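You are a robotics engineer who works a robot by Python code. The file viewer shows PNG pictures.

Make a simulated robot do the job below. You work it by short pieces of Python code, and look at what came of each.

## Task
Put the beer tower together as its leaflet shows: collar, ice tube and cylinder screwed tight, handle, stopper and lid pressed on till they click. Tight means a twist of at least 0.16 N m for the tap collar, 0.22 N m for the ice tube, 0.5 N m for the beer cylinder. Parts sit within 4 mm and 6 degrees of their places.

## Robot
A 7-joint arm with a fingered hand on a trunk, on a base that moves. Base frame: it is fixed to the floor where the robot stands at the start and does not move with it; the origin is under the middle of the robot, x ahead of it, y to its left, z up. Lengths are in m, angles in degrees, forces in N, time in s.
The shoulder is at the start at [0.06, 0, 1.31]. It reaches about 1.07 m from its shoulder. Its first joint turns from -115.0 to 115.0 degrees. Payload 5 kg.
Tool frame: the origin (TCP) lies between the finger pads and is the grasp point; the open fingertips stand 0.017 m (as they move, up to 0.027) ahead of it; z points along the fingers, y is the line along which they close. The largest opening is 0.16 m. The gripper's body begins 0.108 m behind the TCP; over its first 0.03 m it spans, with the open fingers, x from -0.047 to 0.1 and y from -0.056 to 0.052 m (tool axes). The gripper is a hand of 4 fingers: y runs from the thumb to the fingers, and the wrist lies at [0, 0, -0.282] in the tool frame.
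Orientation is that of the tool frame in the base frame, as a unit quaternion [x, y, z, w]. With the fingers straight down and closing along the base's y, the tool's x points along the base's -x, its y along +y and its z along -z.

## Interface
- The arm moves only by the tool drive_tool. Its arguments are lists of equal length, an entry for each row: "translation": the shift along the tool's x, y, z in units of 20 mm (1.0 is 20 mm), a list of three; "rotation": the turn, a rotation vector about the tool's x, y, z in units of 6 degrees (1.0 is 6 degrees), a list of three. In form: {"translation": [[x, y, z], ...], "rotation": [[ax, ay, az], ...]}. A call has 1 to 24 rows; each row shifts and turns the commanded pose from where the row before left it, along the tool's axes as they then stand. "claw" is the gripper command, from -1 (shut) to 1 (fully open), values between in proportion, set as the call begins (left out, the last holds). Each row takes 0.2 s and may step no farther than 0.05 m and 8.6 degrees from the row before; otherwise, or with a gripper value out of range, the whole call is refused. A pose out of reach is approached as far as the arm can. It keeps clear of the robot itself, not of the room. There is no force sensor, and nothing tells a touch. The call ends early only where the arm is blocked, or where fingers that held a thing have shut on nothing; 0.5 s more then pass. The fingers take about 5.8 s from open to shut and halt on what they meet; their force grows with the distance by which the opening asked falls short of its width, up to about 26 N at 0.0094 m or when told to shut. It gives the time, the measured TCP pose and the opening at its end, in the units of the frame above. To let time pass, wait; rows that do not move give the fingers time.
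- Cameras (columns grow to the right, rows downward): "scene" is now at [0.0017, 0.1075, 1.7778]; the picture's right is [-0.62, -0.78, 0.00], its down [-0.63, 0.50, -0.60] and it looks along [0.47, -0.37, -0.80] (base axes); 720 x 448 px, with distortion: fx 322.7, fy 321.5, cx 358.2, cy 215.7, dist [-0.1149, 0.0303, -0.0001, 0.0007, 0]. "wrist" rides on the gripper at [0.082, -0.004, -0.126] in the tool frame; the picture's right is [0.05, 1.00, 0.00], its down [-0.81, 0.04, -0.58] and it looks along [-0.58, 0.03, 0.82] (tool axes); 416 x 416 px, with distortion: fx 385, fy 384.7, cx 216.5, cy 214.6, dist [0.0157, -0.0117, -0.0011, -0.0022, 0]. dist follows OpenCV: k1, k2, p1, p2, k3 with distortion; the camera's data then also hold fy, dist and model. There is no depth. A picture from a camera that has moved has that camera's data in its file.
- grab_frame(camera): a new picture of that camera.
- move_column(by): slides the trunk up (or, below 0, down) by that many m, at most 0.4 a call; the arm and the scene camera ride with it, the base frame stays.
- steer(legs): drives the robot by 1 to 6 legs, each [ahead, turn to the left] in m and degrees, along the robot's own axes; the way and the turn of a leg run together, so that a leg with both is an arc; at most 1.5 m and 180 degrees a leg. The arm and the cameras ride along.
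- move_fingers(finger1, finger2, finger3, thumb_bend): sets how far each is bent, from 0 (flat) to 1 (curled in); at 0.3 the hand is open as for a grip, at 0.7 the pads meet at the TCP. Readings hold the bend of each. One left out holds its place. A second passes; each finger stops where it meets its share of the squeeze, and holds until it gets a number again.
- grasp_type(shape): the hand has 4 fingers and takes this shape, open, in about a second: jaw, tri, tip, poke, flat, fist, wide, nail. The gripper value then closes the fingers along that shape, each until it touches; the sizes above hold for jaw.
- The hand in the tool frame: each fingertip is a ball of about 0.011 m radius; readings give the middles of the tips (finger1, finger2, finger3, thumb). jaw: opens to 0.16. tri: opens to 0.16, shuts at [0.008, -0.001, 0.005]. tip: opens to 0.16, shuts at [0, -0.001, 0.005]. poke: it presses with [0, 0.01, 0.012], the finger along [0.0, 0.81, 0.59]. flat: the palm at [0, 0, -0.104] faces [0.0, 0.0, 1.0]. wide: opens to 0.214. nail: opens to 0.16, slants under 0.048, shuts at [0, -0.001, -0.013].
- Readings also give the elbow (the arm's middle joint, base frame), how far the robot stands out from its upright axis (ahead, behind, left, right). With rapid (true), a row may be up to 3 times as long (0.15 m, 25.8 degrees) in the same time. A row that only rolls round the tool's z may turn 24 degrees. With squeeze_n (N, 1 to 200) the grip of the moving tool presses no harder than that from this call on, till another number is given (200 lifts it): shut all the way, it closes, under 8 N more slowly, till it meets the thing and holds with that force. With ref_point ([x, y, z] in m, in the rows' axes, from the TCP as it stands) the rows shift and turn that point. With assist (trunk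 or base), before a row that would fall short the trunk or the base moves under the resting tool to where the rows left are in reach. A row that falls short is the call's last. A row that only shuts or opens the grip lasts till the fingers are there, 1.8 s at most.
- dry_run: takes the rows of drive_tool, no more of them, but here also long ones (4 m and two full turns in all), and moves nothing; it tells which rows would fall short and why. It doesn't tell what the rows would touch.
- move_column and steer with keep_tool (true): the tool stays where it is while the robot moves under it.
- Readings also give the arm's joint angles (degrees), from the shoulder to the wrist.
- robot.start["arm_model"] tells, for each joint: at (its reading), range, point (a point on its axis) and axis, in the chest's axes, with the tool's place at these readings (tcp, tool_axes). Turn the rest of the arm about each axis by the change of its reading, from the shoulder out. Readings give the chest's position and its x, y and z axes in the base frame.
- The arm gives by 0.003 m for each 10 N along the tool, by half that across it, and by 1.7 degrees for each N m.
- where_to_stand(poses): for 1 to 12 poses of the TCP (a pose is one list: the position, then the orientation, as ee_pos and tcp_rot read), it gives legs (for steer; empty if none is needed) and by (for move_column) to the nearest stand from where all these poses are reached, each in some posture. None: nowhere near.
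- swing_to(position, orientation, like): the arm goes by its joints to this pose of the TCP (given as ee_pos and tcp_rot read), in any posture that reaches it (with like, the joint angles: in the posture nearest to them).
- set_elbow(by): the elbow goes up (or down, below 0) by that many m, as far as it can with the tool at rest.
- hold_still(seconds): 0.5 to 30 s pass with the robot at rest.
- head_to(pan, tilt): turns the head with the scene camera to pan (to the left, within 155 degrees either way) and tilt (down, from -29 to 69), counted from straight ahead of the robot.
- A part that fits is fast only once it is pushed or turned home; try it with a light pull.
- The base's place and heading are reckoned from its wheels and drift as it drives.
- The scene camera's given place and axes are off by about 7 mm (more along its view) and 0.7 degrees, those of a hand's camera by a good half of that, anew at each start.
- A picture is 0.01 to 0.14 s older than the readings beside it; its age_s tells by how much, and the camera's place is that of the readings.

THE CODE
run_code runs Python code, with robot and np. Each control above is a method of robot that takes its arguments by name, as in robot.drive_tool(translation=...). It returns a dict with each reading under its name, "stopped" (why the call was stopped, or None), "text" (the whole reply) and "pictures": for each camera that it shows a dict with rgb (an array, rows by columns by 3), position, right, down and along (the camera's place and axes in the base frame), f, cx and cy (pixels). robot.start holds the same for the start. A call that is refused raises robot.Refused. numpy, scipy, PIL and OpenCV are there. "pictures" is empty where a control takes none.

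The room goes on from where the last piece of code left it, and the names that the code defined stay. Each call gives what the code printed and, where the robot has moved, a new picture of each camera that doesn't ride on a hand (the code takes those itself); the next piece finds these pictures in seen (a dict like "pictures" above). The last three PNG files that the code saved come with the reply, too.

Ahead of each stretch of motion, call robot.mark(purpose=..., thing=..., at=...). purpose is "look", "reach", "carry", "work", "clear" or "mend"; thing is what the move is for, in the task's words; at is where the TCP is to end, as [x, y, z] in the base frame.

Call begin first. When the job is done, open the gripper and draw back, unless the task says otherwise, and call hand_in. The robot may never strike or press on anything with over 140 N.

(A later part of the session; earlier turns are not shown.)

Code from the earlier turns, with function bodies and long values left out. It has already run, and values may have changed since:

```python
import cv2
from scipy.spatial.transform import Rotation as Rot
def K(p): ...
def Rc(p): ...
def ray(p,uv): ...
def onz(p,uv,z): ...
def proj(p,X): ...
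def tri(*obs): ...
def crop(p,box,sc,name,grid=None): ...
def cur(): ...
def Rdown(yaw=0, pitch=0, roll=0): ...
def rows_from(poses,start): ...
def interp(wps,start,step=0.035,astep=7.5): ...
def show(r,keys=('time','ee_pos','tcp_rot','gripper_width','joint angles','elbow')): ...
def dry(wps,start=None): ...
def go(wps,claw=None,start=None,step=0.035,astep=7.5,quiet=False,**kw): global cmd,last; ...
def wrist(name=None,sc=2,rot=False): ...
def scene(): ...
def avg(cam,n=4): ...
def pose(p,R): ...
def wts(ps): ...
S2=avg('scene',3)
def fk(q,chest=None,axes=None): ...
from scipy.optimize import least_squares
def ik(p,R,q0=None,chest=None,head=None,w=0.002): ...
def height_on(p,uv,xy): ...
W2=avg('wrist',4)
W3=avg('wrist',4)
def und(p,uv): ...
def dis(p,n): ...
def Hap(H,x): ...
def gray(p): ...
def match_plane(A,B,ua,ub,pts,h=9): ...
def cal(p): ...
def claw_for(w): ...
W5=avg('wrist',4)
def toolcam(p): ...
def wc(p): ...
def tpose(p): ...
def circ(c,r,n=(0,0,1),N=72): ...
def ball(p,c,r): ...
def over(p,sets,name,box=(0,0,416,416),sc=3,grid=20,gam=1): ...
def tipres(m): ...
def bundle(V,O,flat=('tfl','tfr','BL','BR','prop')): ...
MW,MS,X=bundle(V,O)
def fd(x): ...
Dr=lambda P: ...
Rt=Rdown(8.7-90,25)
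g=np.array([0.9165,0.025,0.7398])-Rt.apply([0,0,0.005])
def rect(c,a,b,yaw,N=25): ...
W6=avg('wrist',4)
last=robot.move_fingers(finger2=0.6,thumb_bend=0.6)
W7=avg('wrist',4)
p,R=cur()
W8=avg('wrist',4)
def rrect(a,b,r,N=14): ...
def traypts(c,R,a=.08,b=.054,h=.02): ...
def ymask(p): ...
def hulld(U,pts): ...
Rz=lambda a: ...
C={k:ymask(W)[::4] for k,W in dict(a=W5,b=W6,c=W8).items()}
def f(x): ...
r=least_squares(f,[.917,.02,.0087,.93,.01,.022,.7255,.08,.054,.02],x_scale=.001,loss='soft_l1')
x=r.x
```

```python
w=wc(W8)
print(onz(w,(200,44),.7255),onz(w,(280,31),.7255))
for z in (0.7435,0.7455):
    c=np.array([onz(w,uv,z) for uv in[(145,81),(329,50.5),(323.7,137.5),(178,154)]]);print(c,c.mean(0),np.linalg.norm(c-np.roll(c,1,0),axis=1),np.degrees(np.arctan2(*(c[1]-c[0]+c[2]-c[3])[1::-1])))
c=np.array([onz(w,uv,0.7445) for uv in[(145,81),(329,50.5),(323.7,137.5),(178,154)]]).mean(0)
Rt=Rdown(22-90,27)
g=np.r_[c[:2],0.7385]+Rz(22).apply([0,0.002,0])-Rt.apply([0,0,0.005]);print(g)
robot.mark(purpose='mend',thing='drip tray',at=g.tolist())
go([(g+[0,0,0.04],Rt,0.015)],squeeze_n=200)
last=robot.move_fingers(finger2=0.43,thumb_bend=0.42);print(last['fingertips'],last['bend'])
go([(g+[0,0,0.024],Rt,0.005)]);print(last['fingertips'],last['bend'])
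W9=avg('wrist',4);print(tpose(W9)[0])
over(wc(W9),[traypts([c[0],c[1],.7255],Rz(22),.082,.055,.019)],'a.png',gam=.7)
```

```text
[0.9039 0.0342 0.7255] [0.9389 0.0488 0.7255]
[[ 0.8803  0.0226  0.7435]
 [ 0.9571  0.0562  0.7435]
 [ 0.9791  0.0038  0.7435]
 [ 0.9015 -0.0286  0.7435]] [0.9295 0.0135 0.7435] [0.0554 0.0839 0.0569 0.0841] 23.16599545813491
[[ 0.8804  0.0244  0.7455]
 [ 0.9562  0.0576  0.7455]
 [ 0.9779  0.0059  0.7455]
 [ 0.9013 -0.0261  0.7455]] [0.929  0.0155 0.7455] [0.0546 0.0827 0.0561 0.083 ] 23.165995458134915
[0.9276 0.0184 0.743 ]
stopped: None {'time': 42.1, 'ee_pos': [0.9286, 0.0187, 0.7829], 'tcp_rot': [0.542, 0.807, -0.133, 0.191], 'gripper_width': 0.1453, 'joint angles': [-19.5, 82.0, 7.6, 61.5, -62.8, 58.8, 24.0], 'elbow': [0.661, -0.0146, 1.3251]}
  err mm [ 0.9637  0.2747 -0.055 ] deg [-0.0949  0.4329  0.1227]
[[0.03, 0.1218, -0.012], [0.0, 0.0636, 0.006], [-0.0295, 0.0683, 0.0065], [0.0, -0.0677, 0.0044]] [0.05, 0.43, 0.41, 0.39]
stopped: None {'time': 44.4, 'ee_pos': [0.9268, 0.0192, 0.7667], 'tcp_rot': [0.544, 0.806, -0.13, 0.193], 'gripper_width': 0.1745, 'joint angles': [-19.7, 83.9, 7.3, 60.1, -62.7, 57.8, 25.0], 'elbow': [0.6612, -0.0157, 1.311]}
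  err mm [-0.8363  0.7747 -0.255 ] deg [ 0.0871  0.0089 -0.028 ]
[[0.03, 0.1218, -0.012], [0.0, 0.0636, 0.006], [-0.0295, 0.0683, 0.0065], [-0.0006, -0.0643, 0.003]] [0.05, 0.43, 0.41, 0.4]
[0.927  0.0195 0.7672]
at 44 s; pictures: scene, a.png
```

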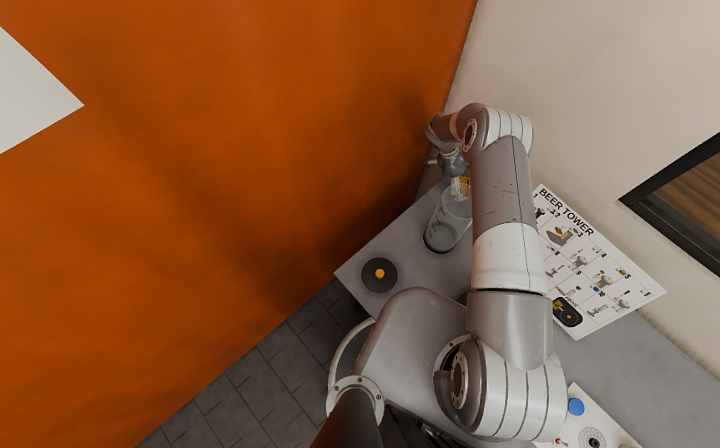

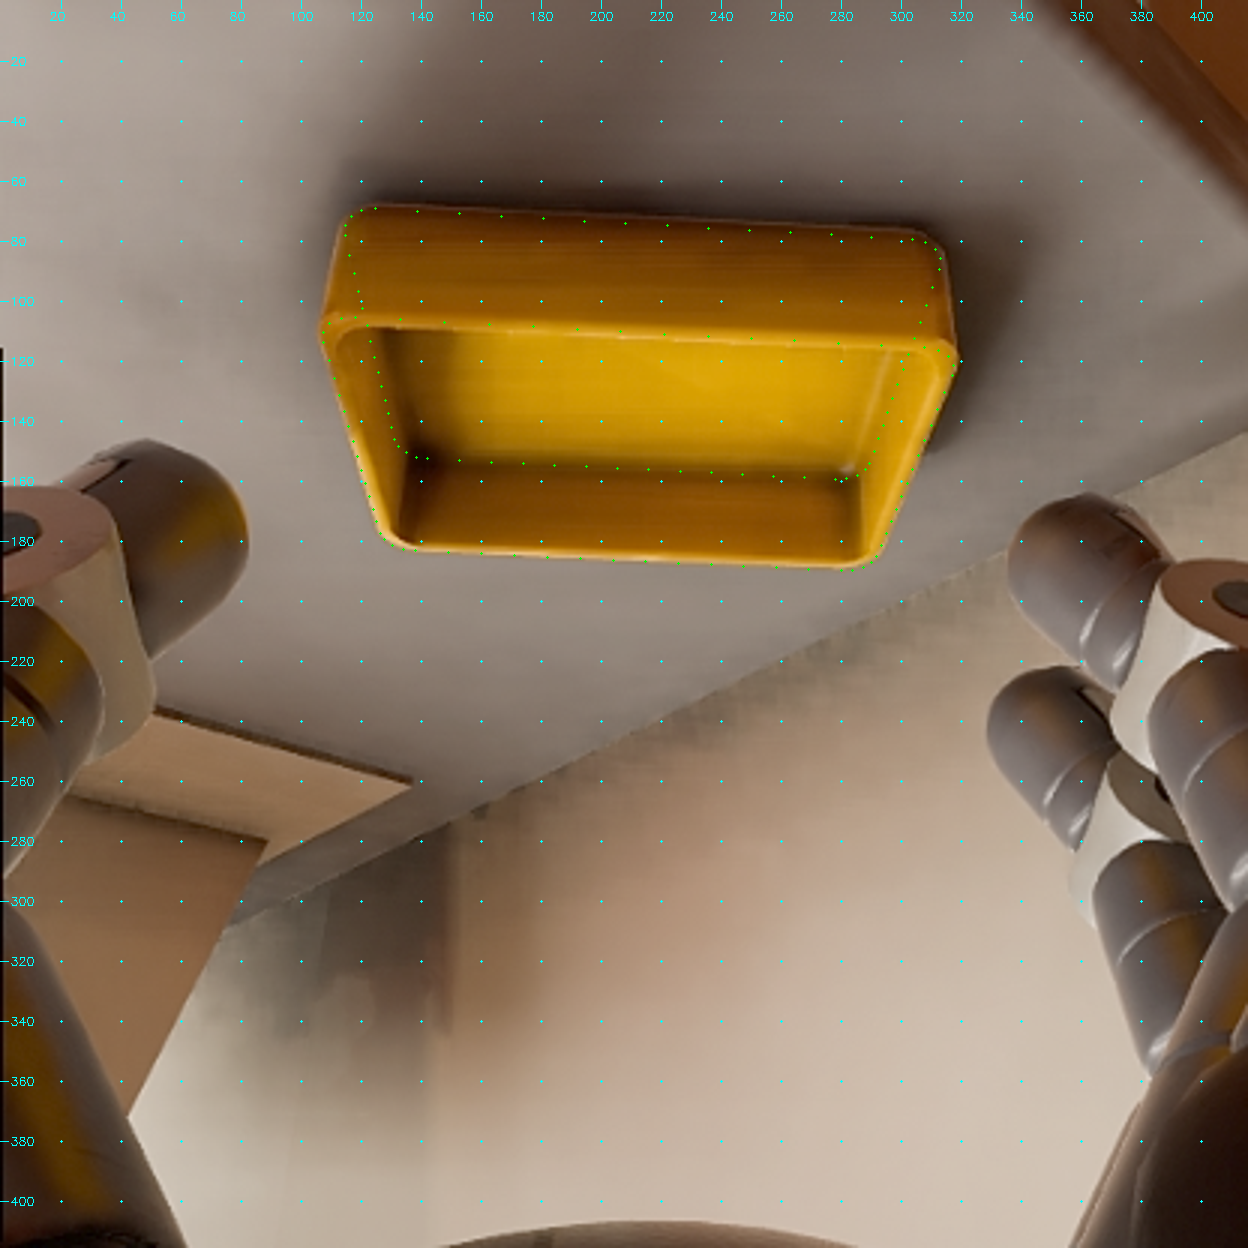

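```python
Rt=Rdown(22.7-90,27)
go([(g+[0,0,0.006],Rt,0.007),(g+[0,0,0.0005],Rt,0.003)])
last=robot.move_fingers(finger2=0.6,thumb_bend=0.53);print(last['fingertips'],last['bend'])
last=robot.hold_still(seconds=1.0);print(last['fingertips'],last['bend'])
W10=avg('wrist',4);print(tpose(W10)[0])
over(wc(W10),[traypts([c[0],c[1],.7255],Rz(22.7),.082,.055,.019)],'a.png',gam=.7)
```

```text
stopped: None {'time': 45.7, 'ee_pos': [0.9301, 0.019, 0.7434], 'tcp_rot': [0.541, 0.807, -0.13, 0.196], 'gripper_width': 0.1745, 'joint angles': [-20.3, 87.6, 6.7, 56.4, -62.8, 57.5, 24.9], 'elbow': [0.6573, -0.0118, 1.2864]}
  err mm [ 2.4637  0.5747 -0.055 ] deg [-0.1503 -0.2021 -0.3435]
[[0.03, 0.1218, -0.012], [0.0003, 0.0573, 0.0071], [-0.0295, 0.0683, 0.0065], [-0.001, -0.0461, 0.0049]] [0.05, 0.46, 0.41, 0.46]
[[0.03, 0.1218, -0.012], [0.0004, 0.0606, 0.0069], [-0.0295, 0.0683, 0.0065], [0.0003, -0.0433, 0.0036]] [0.05, 0.45, 0.41, 0.55]
[0.9285 0.0188 0.7434]
at 48 s; pictures: scene, a.png
```

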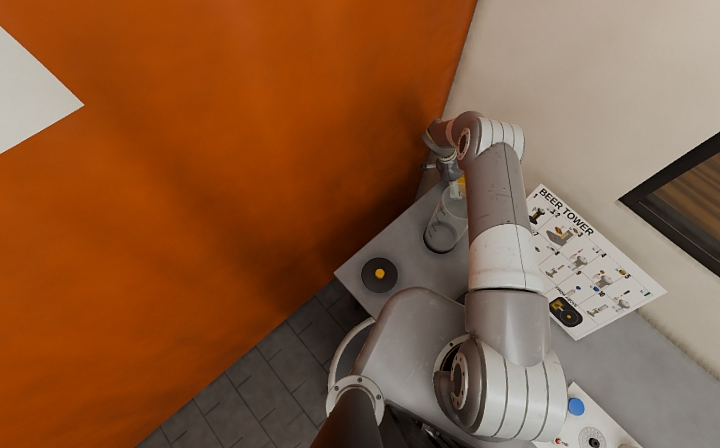

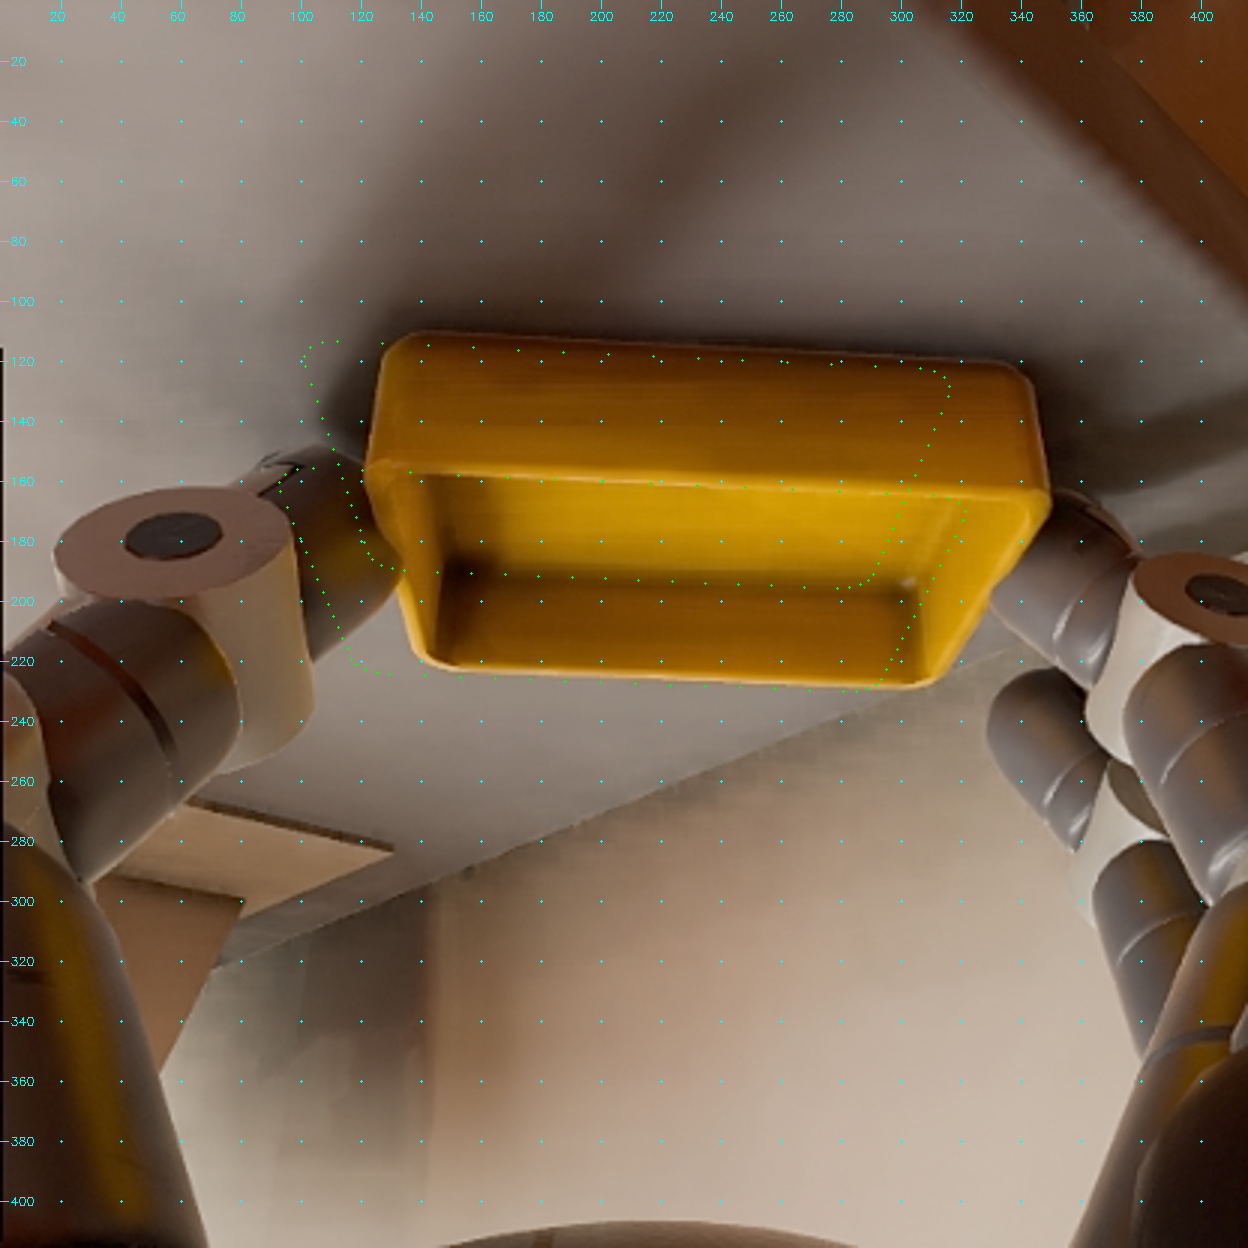

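```python
robot.mark(purpose='carry',thing='drip tray',at=[0.41,-0.215,0.76])
p,R=cur()
go([(p+[0,0,0.006],Rt,0.002),(p+[-0.003,0,0.03],Rt,0.008)])
print(last['fingertips'],last['bend'])
W11=avg('wrist',4);crop(W11,(0,0,416,416),2,'a.png',20)
```

```text
stopped: None {'time': 49.7, 'ee_pos': [0.9252, 0.0177, 0.774], 'tcp_rot': [0.536, 0.812, -0.127, 0.194], 'gripper_width': 0.1528, 'joint angles': [-20.0, 82.2, 6.7, 62.7, -62.5, 56.2, 25.7], 'elbow': [0.6554, -0.0117, 1.3235]}
  err mm [ 0.  -0.7 -0.4] deg [ 0.2143 -0.0163  0.4662]
[[0.03, 0.1218, -0.012], [0.0004, 0.0606, 0.0069], [-0.0295, 0.0683, 0.0065], [0.0003, -0.0433, 0.0036]] [0.05, 0.45, 0.41, 0.55]
at 50 s; pictures: scene, a.png
```

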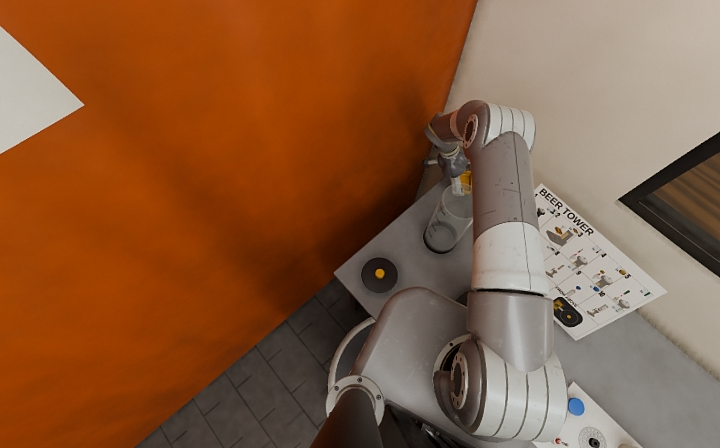

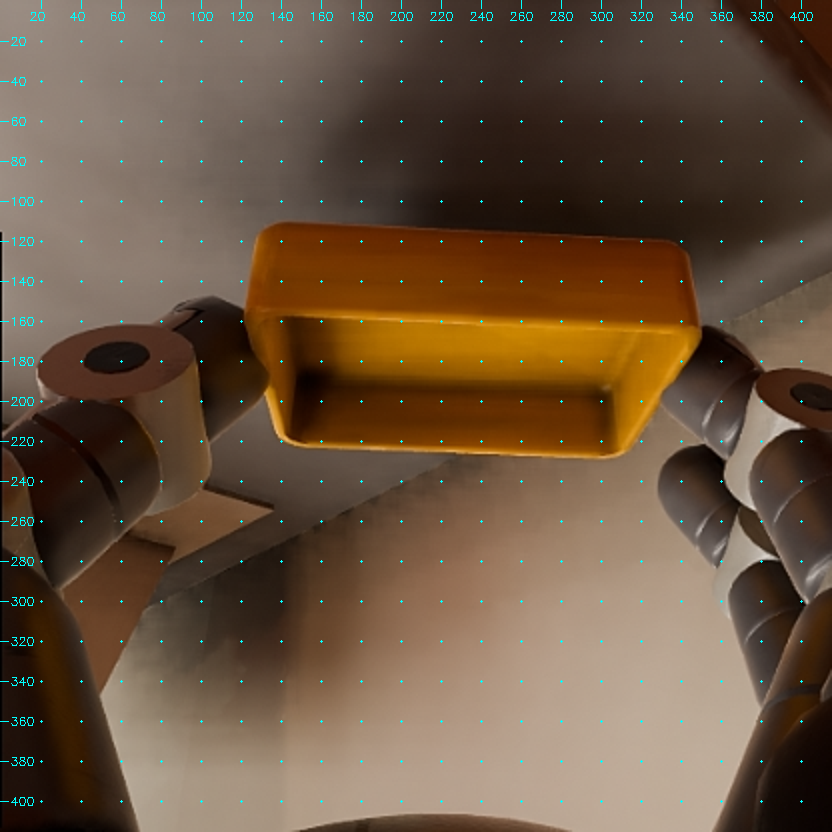

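```python
wps=[((0.915,0.018,0.85),Rt,0.02),((0.89,0.015,1.03),Rdown(-60,27)),((0.86,0.005,1.075),Rdown(-52,27)),((0.77,-0.03,1.08),Rdown(-35,27))]
go(wps,step=0.03,astep=5)
print(last['fingertips'])
last=robot.steer(legs=[[-0.28,0]]);print(last['text'])
W12=avg('wrist',4);crop(W12,(0,0,416,416),3,'a.png',20)
```

```text
stopped: None {'time': 53.6, 'ee_pos': [0.769, -0.0287, 1.0782], 'tcp_rot': [0.294, 0.927, -0.07, 0.221], 'gripper_width': 0.1527, 'joint angles': [-15.7, 23.9, 12.8, 126.3, -70.6, 40.7, 19.5], 'elbow': [0.4844, -0.1067, 1.6473]}
  err mm [-1.   1.3 -1.8] deg [ 0.114   0.1455 -0.1908]
[[0.03, 0.1218, -0.012], [0.0004, 0.0606, 0.0069], [-0.0295, 0.0683, 0.0065], [0.0003, -0.0433, 0.0036]]
time: 56.0
ee_pos: [0.4871, -0.059, 1.0797]
tcp_rot: [0.292, 0.928, -0.071, 0.222]
gripper_width: 0.1527
shape: fingers
bend: [0.05, 0.45, 0.41, 0.55]
fingertips: [[0.03, 0.1218, -0.012], [0.0004, 0.0606, 0.0069], [-0.0295, 0.0683, 0.0065], [0.0003, -0.0433, 0.0036]]
joint angles: [-15.8, 24.0, 12.9, 126.1, -70.4, 41.1, 19.0]
elbow: [0.2015, -0.1377, 1.6456]
trunk travel left (down, up): [-0.919, 0.071]
robot x, y, heading: [-0.0276, -0.2272, 5.9]
stands out: [0.617, 0.302, 0.345, 0.345]
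chest position: [-0.0302, -0.2236, 1.3102]
chest axes: [[0.9945, 0.1051, -0.0005], [-0.1051, 0.9945, -0.0001], [0.0005, 0.0002, 1.0]]
head pan, tilt: [28.0, 65.9]
at 56 s; pictures: scene, a.png
```

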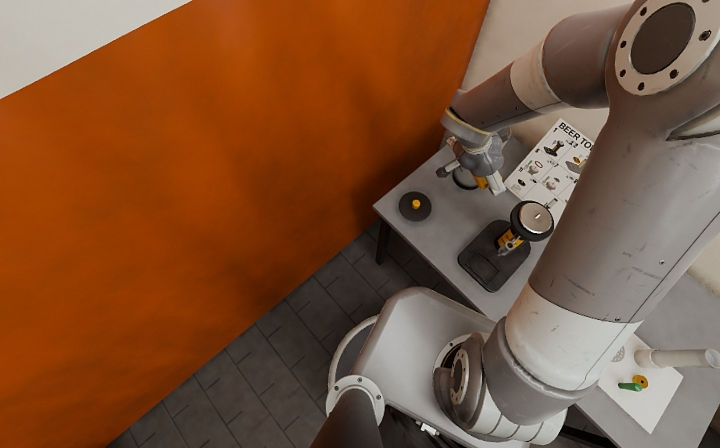

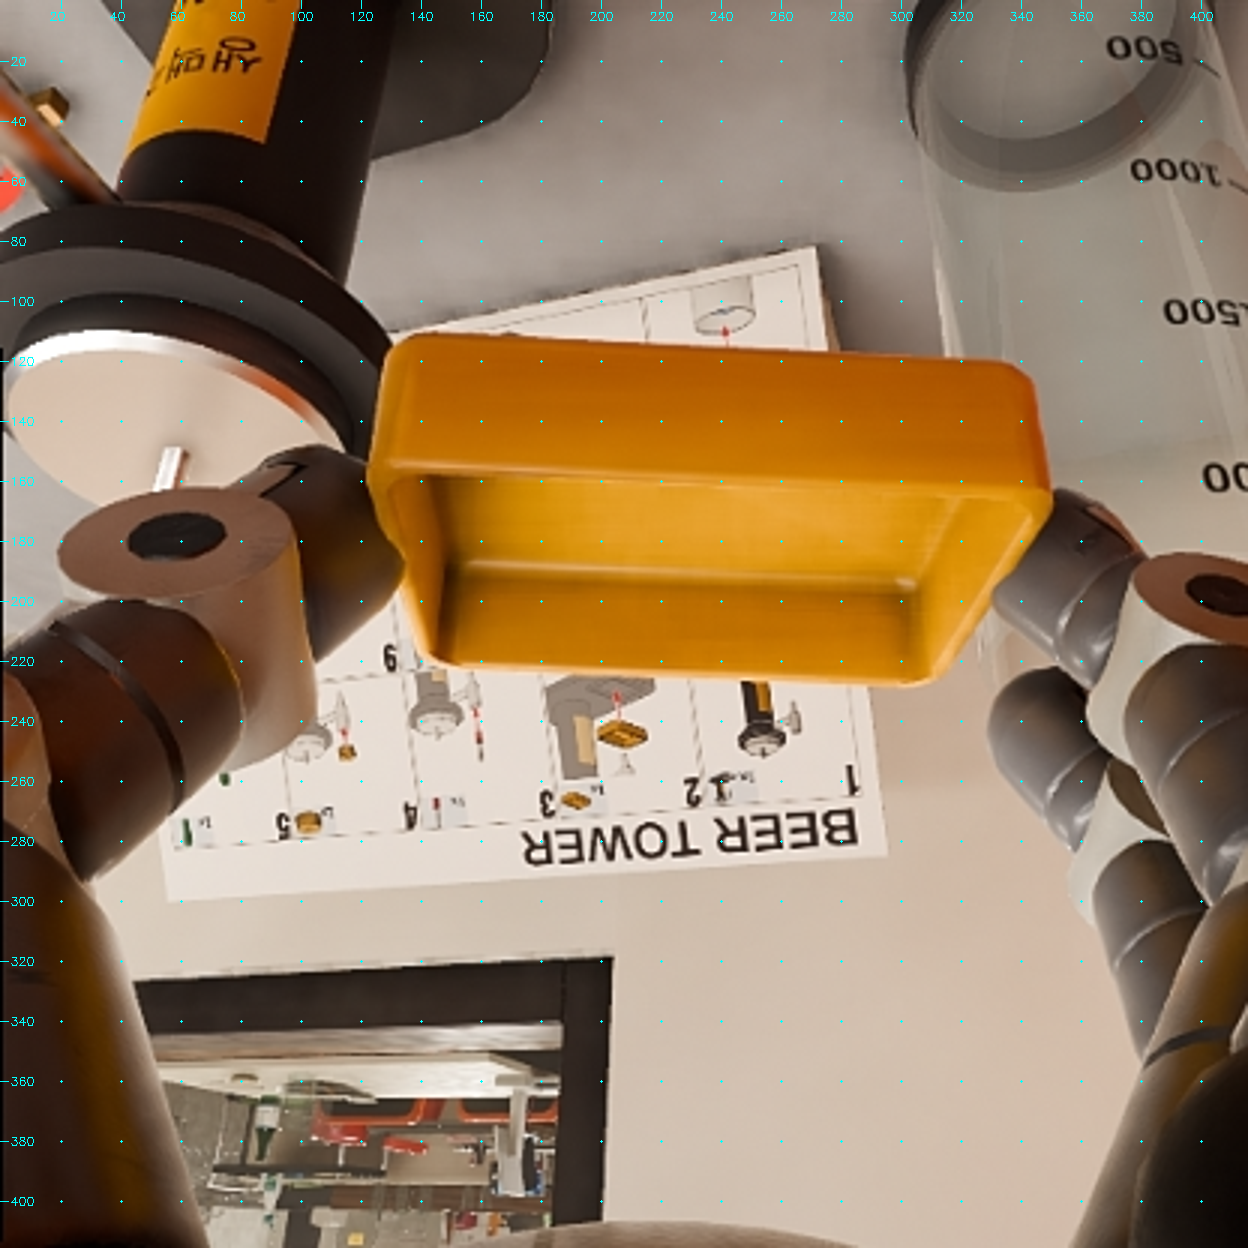

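```python
S3=avg('scene',3)
ob=dict(BL=(271.7,81.5),TL=(295,284.3),TR=(55.3,300))
def fd(x):
    return (proj(wc(W12),Rz(x[2]).apply(np.array([X[k] for k in ob]))+[x[0],x[1],0])-np.array(list(ob.values()))).ravel()
rr=least_squares(fd,np.zeros(3));print(rr.x,rr.fun);DR=rr.x.copy()
Dr=lambda P:Rz(DR[2]).apply(P)+[DR[0],DR[1],0]
print('stud',Dr(X['stud']),proj(wc(W12),Dr(X['stud'])-[0,0,0.025]),'recR',Dr(X['recR']))
rc=np.array([onz(cal(S2),uv,0.743) for uv in[(523.5,281),(546.5,299.5),(536.5,315.5),(512.5,295.5)]]);print(rc,Dr(rc.mean(0)))
print(onz(cal(W3),(39.5,71.5),.743),onz(cal(W3),(33.3,127),.743))
over(cal(S3),[Dr(rc),[Dr(X['stud'])]],'a.png',(445,190,565,300),9,10,gam=.7)
crop(W2,(0,0,140,110),8,'b.png',10)
# tray in the tool frame
T=toolcam(W12);Cn=ymask(W12)[::4];Cn=Cn[~((Cn[:,0]<140)&(Cn[:,1]>160)&(Cn[:,1]<200))]
Rn=Rdown(0,27).inv()*Rz(90)
def f(x):
    R=Rn*Rot.from_rotvec(x[3:6]);P=traypts(x[:3],R,.082,.055,.019)
    e=proj(T,x[:3]+R.apply([[-.03,.0275-.002,.019],[.03,.0275-.002,.019]]))
    return np.r_[hulld(proj(T,P),Cn)+.5,5*(e[:,1]-(157.3+(e[:,0]-140)*(166-157.3)/(320-140)))]
r=least_squares(f,[0,.008,.017,0,0,0],x_scale=[.001]*3+[.02]*3,loss='soft_l1');print(r.x[:3],np.degrees(r.x[3:]),np.abs(r.fun).mean())
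trayT=(r.x[:3],Rn*Rot.from_rotvec(r.x[3:6]))
over(T,[traypts(*trayT,.082,.055,.019)],'c.png',(60,80,400,260),3)
```

```text
[-0.0062 -0.0091  0.8638] [-0.7956  0.5569  1.1314 -0.2421 -0.3672 -0.6425]
stud [ 0.5306 -0.2462  0.9853] [ 59.9353 150.5031] recR [ 0.4362 -0.2723  0.7433]
[[ 0.4582 -0.1763  0.743 ]
 [ 0.4344 -0.2639  0.743 ]
 [ 0.37   -0.2482  0.743 ]
 [ 0.3955 -0.1577  0.743 ]] [ 0.4115 -0.2143  0.743 ]
[ 0.4636 -0.1762  0.743 ] [ 0.4382 -0.2698  0.743 ]
[0.0063 0.0094 0.0181] [1.5973 0.0017 0.1438] 0.5936747974526398
at 56 s; pictures: a.png, b.png, c.png
```

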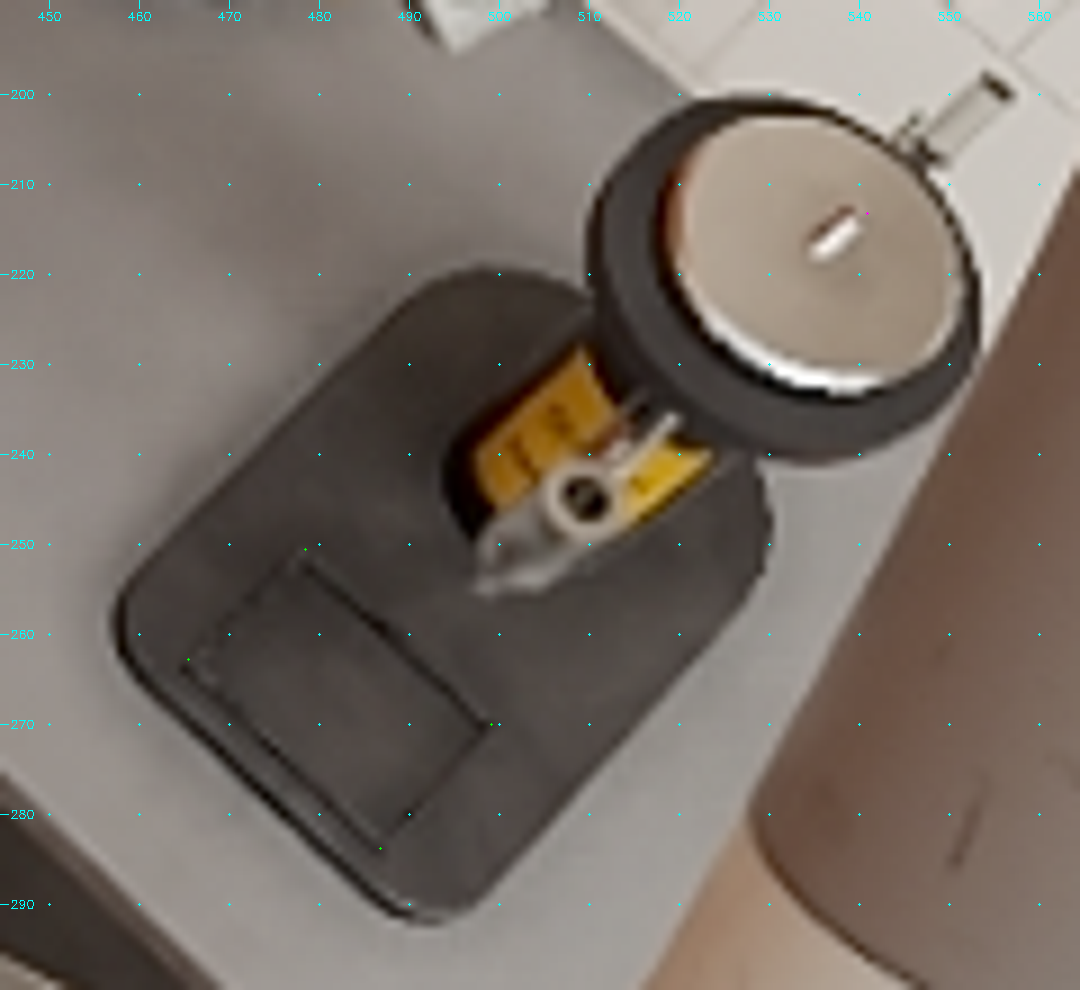

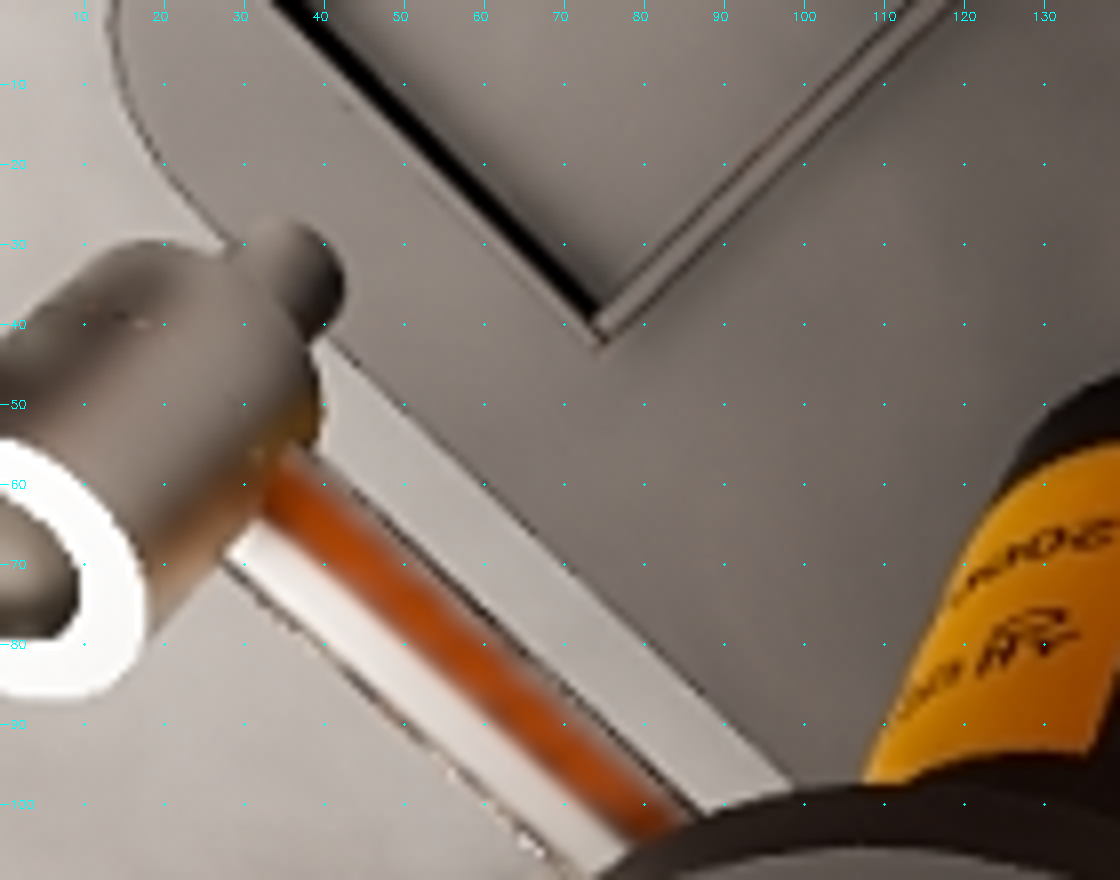

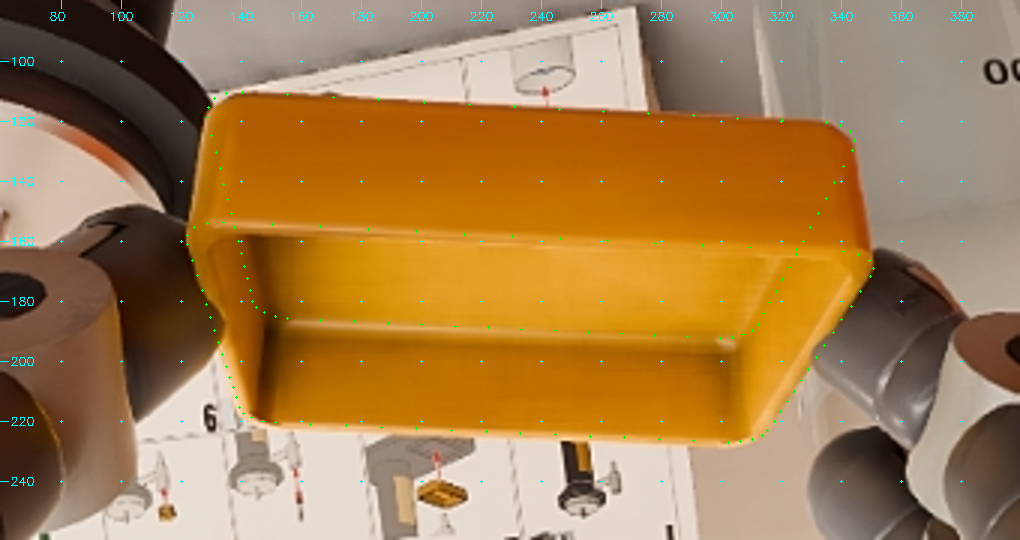

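```python
YAW=-14.3
REC=np.array([0.414,-0.2166,0.740])
Rp=Rdown(YAW,31)
def tray_at(c,R): return np.array(c)-R.apply(trayT[0])
u=Rz(YAW).apply([-1,0,0])
pre=tray_at(REC+u*0.04+[0,0,0.04],Rp);print(pre)
wps=[((0.43,-0.06,0.95),Rdown(-24,28)),((0.39,-0.11,0.84),Rdown(-17,30)),((0.375,-0.17,0.808),Rp,0.025),(pre,Rp,0.015)]
d=dry(wps)
if 'every row' in d['text']:
    go(wps,step=0.03,astep=5)
    W13=avg('wrist',4);print(tpose(W13)[0])
    over(wc(W13),[rect(REC+[0,0,.003],.070,.097,YAW)],'a.png',gam=.6)
```

```text
[ 0.3691 -0.2148  0.7988]
every row is in reach
fingertips at the last pose, as now bent (base frame): [[0.367, -0.09, 0.792], [0.386, -0.158, 0.792], [0.413, -0.156, 0.808], [0.359, -0.257, 0.794]]
stopped: None {'time': 61.2, 'ee_pos': [0.3686, -0.2152, 0.7979], 'tcp_rot': [0.119, 0.957, -0.033, 0.263], 'gripper_width': 0.1526, 'joint angles': [-78.7, 101.1, -37.6, 140.5, 9.2, -65.4, 36.6], 'elbow': [0.089, 0.154, 1.2035]}
  err mm [-0.4844 -0.3786 -0.8903] deg [0.0332 0.2629 0.1146]
[ 0.3687 -0.2149  0.7977]
at 61 s; pictures: scene, a.png
```

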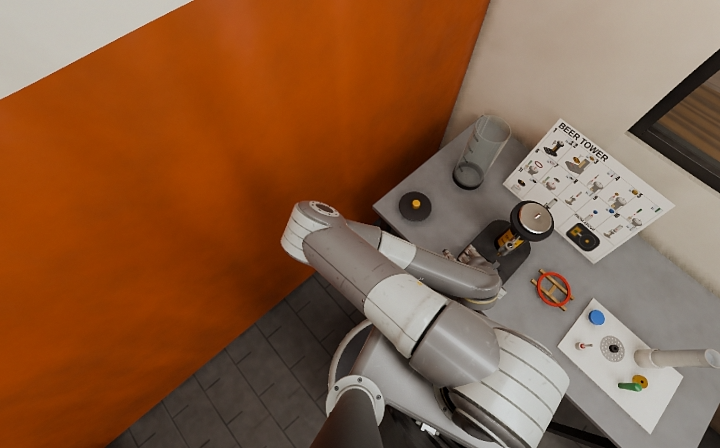

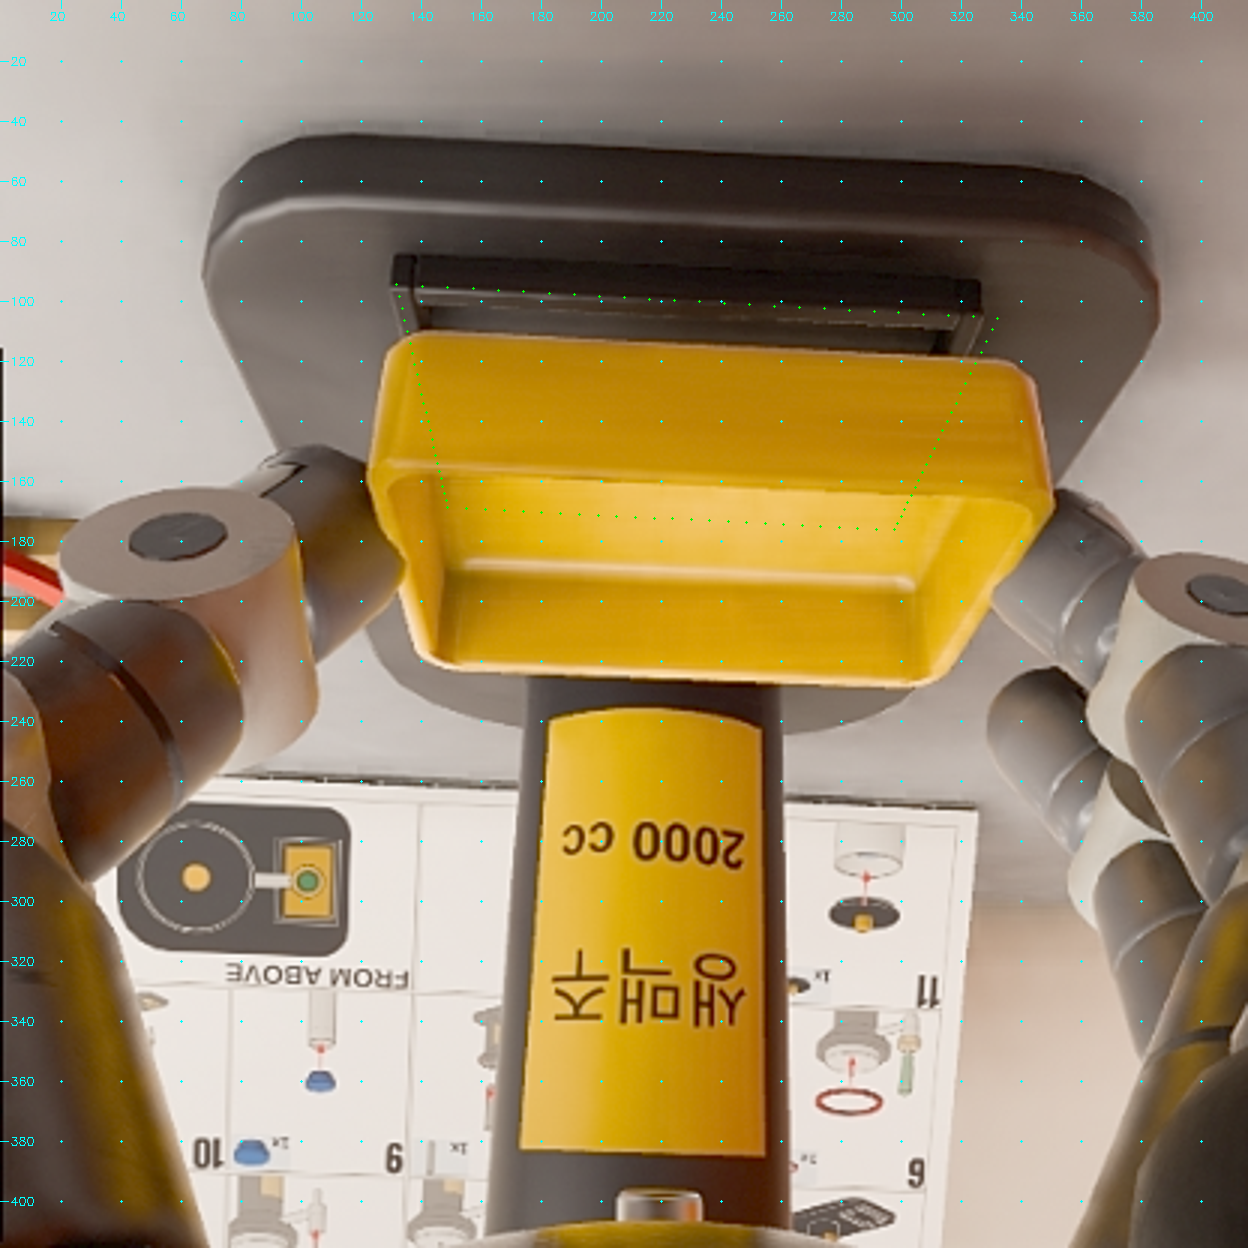

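```python
S4=avg('scene',3)
w=wc(W13)
a=onz(w,(220,47.8),.7255);print('plate bottom',a,'top',height_on(w,(219,71),a[:2]))
zp=height_on(w,(219,71),a[:2])[0]
for z in (zp,0.7375,0.740):
    A,B=onz(w,(131,84),z),onz(w,(326.3,93.3),z);m=(A+B)/2;print(z,m,np.linalg.norm(A-B),np.degrees(np.arctan2(*(B-A)[1::-1]))-90,'rim',height_on(w,(129.5,94),A[:2]),'centre',m-u*(np.linalg.norm(A-B)-.027)/2)
print('spout',height_on(w,(219.5,397),REC[:2]+u[:2]*.006))
print('back corners',Dr(onz(wc(W3),(39.5,71.5),.743)),Dr(onz(wc(W3),(33.3,127),.743)),Dr(onz(wc(W2),(74.5,42.7),.743)))
crop(W13,(30,260,130,330),10,'a.png',10)
crop(S4,(520,255,720,440),6,'b.png',20)
```

```text
plate bottom [ 0.364  -0.2115  0.7255] top (np.float64(0.7395068899543528), np.float64(9.873040812118107e-05))
0.7395068899543528 [ 0.376  -0.209   0.7395] 0.09335187347319837 -13.520211870691455 rim (np.float64(0.7454939710388915), np.float64(7.471515093851829e-06)) centre [ 0.4081 -0.2172  0.7395]
0.7375 [ 0.3782 -0.2095  0.7375] 0.0948043576149697 -13.520211870691483 rim (np.float64(0.7435802355120532), np.float64(7.587766185367609e-06)) centre [ 0.411  -0.2178  0.7375]
0.74 [ 0.3754 -0.2089  0.74  ] 0.09299498568276558 -13.520211870691426 rim (np.float64(0.7459641922440697), np.float64(7.442951205245974e-06)) centre [ 0.4074 -0.2171  0.74  ]
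spout (np.float64(0.873805154044724), np.float64(0.001318305645922972))
back corners [ 0.4603 -0.1778  0.743 ] [ 0.4363 -0.2717  0.743 ] [ 0.4362 -0.2731  0.743 ]
at 61 s; pictures: a.png, b.png
```

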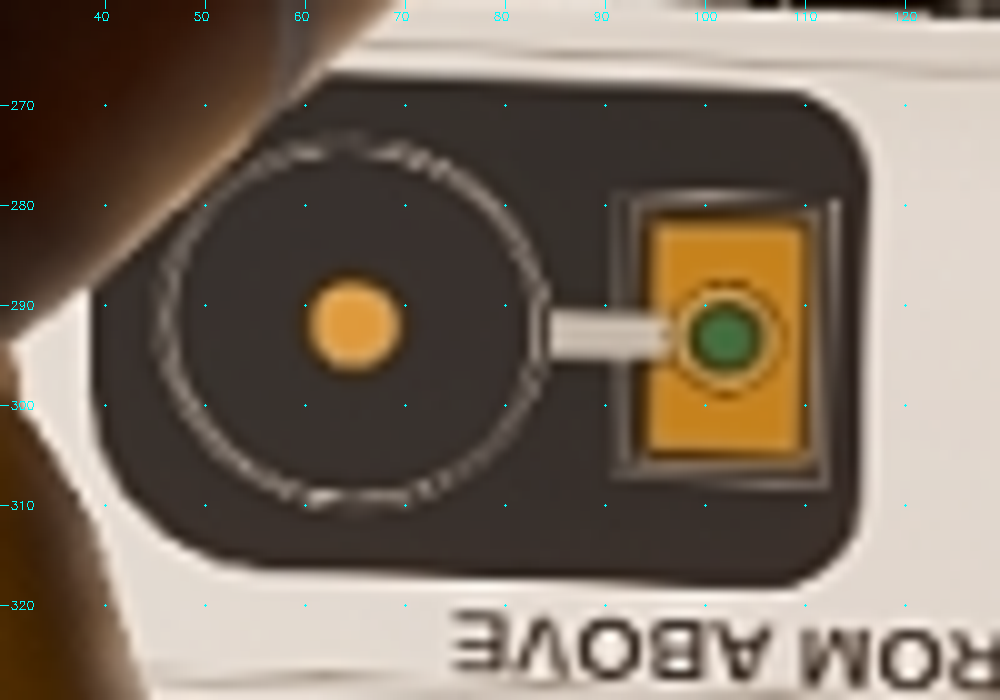

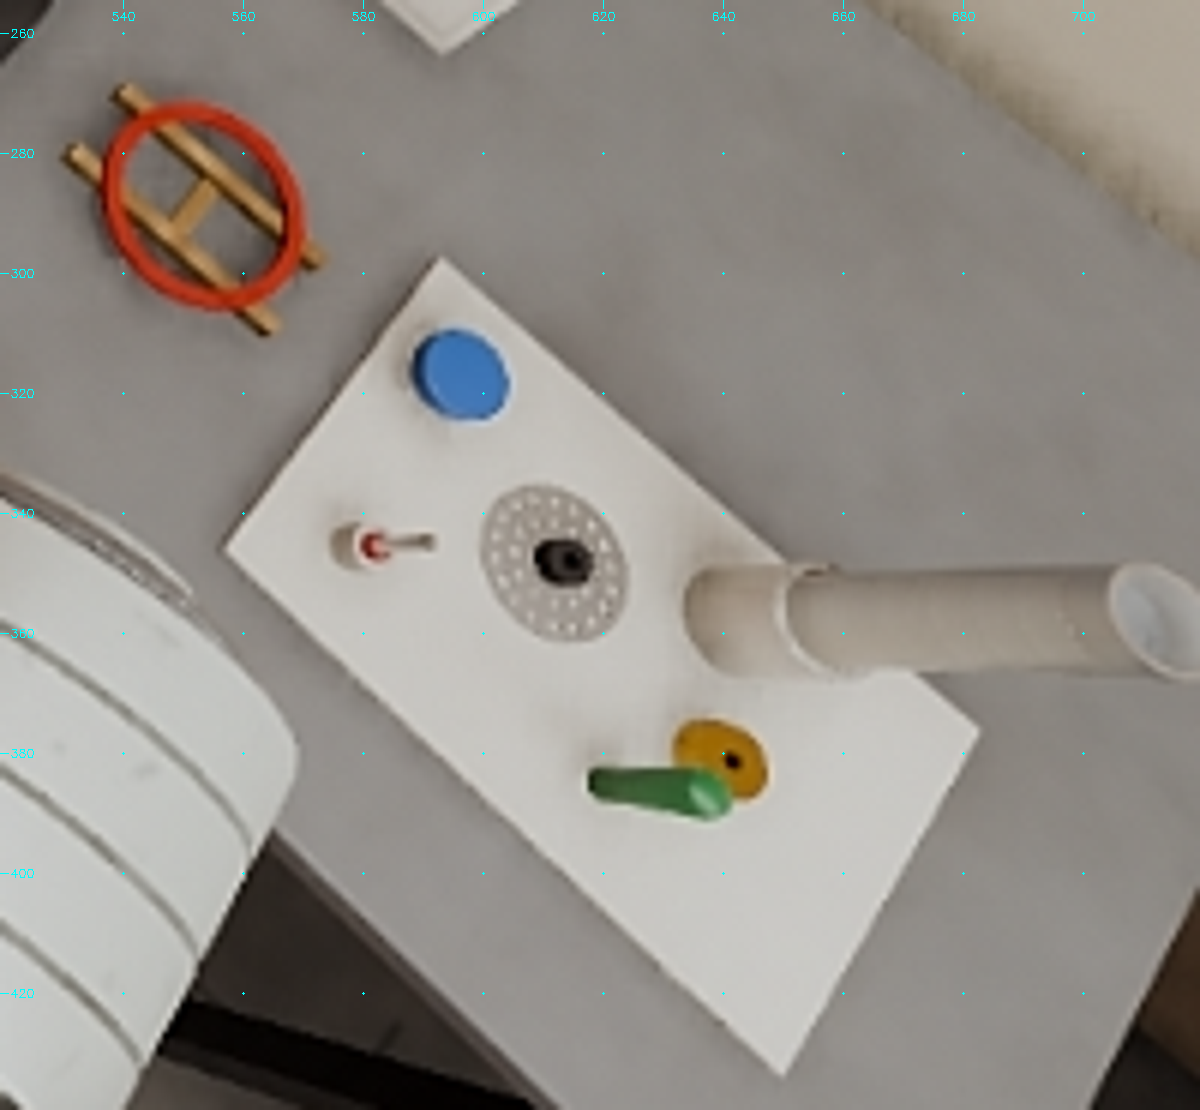

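```python
REC=np.array([0.4115,-0.2178,0.738]);YAW=-14.0;u=Rz(YAW).apply([-1,0,0])
Rp=Rdown(YAW,31.5)
go([(tray_at(REC+u*0.018+[0,0,0.016],Rp),Rp,0.012),(tray_at(REC+u*0.002+[0,0,0.011],Rp),Rp,0.006)])
W14=avg('wrist',4);t,R=tpose(W14);print('tray',t+R.apply(trayT[0]))
over(wc(W14),[rect(REC+[0,0,.006],.068,.095,YAW)],'a.png',gam=.6)
```

```text
stopped: None {'time': 63.2, 'ee_pos': [0.4031, -0.2241, 0.7682], 'tcp_rot': [0.12, 0.954, -0.033, 0.271], 'gripper_width': 0.1527, 'joint angles': [-67.0, 99.7, -37.1, 133.4, 10.8, -62.3, 24.2], 'elbow': [0.1611, 0.1374, 1.2118]}
  err mm [-0.188  1.31   0.445] deg [ 0.0662 -0.2243 -0.3051]
tray [ 0.4097 -0.2159  0.7499]
at 63 s; pictures: scene, a.png
```

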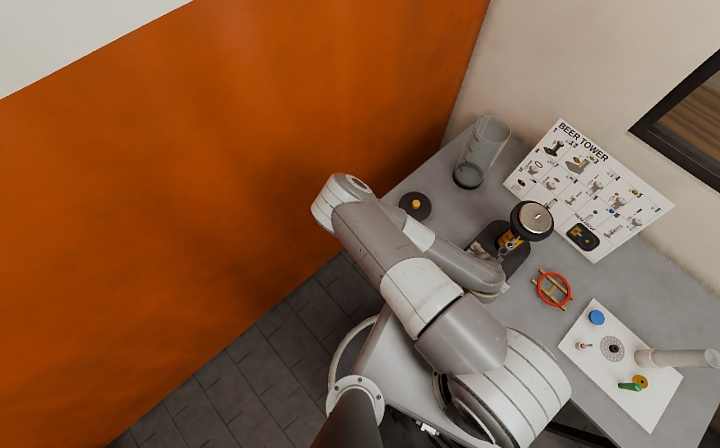

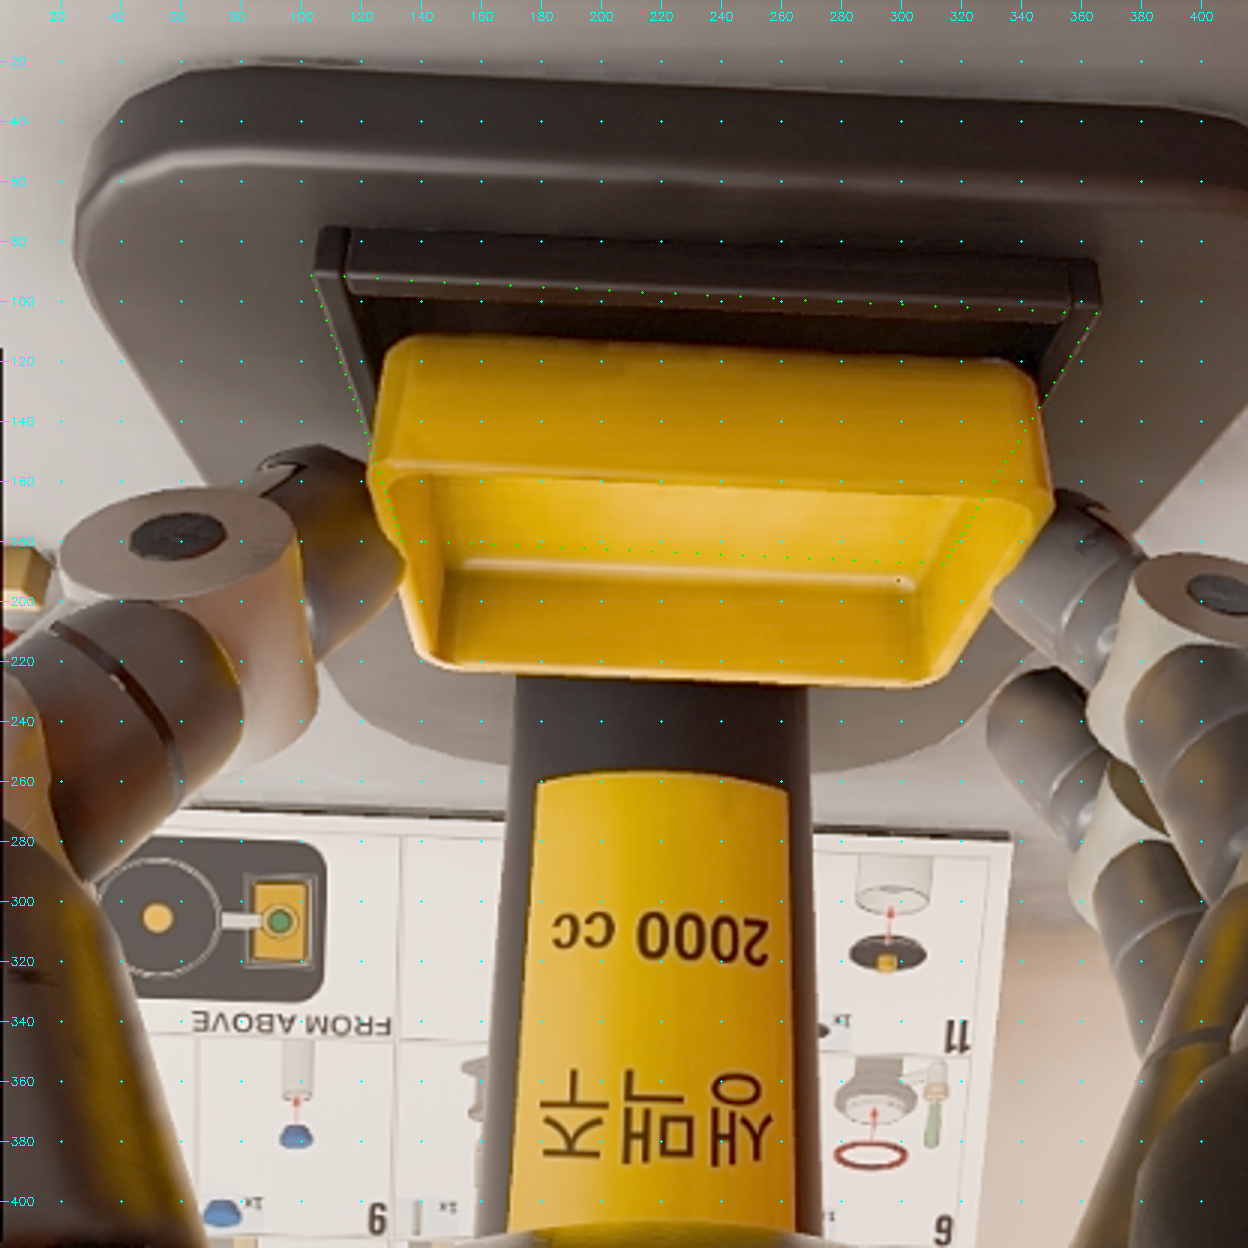

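```python
Rp=Rdown(YAW,30.5)
go([(tray_at(REC+[0,0,0.007],Rp),Rp,0.003),(tray_at(REC+[0,0,0.0015],Rp),Rp,0.002)],start=tpose(W14))
W15=avg('wrist',4);t,R=tpose(W15);print('tray',t+R.apply(trayT[0]),last['fingertips'])
over(wc(W15),[rect(REC+[0,0,.006],.068,.095,YAW)],'a.png',gam=.6)
```

```text
stopped: None {'time': 64.6, 'ee_pos': [0.4042, -0.2277, 0.7619], 'tcp_rot': [0.118, 0.957, -0.03, 0.264], 'gripper_width': 0.1517, 'joint angles': [-62.7, 98.2, -36.3, 132.5, 10.7, -62.9, 19.9], 'elbow': [0.1869, 0.1235, 1.2208]}
  err mm [-1.3468 -1.7269  3.5758] deg [ 0.1965 -0.3685  0.0179]
tray [ 0.4106 -0.2194  0.7429] [[0.03, 0.1218, -0.012], [0.0004, 0.0612, 0.0069], [-0.0295, 0.0683, 0.0065], [-0.0009, -0.0424, 0.0043]]
at 65 s; pictures: scene, a.png
```

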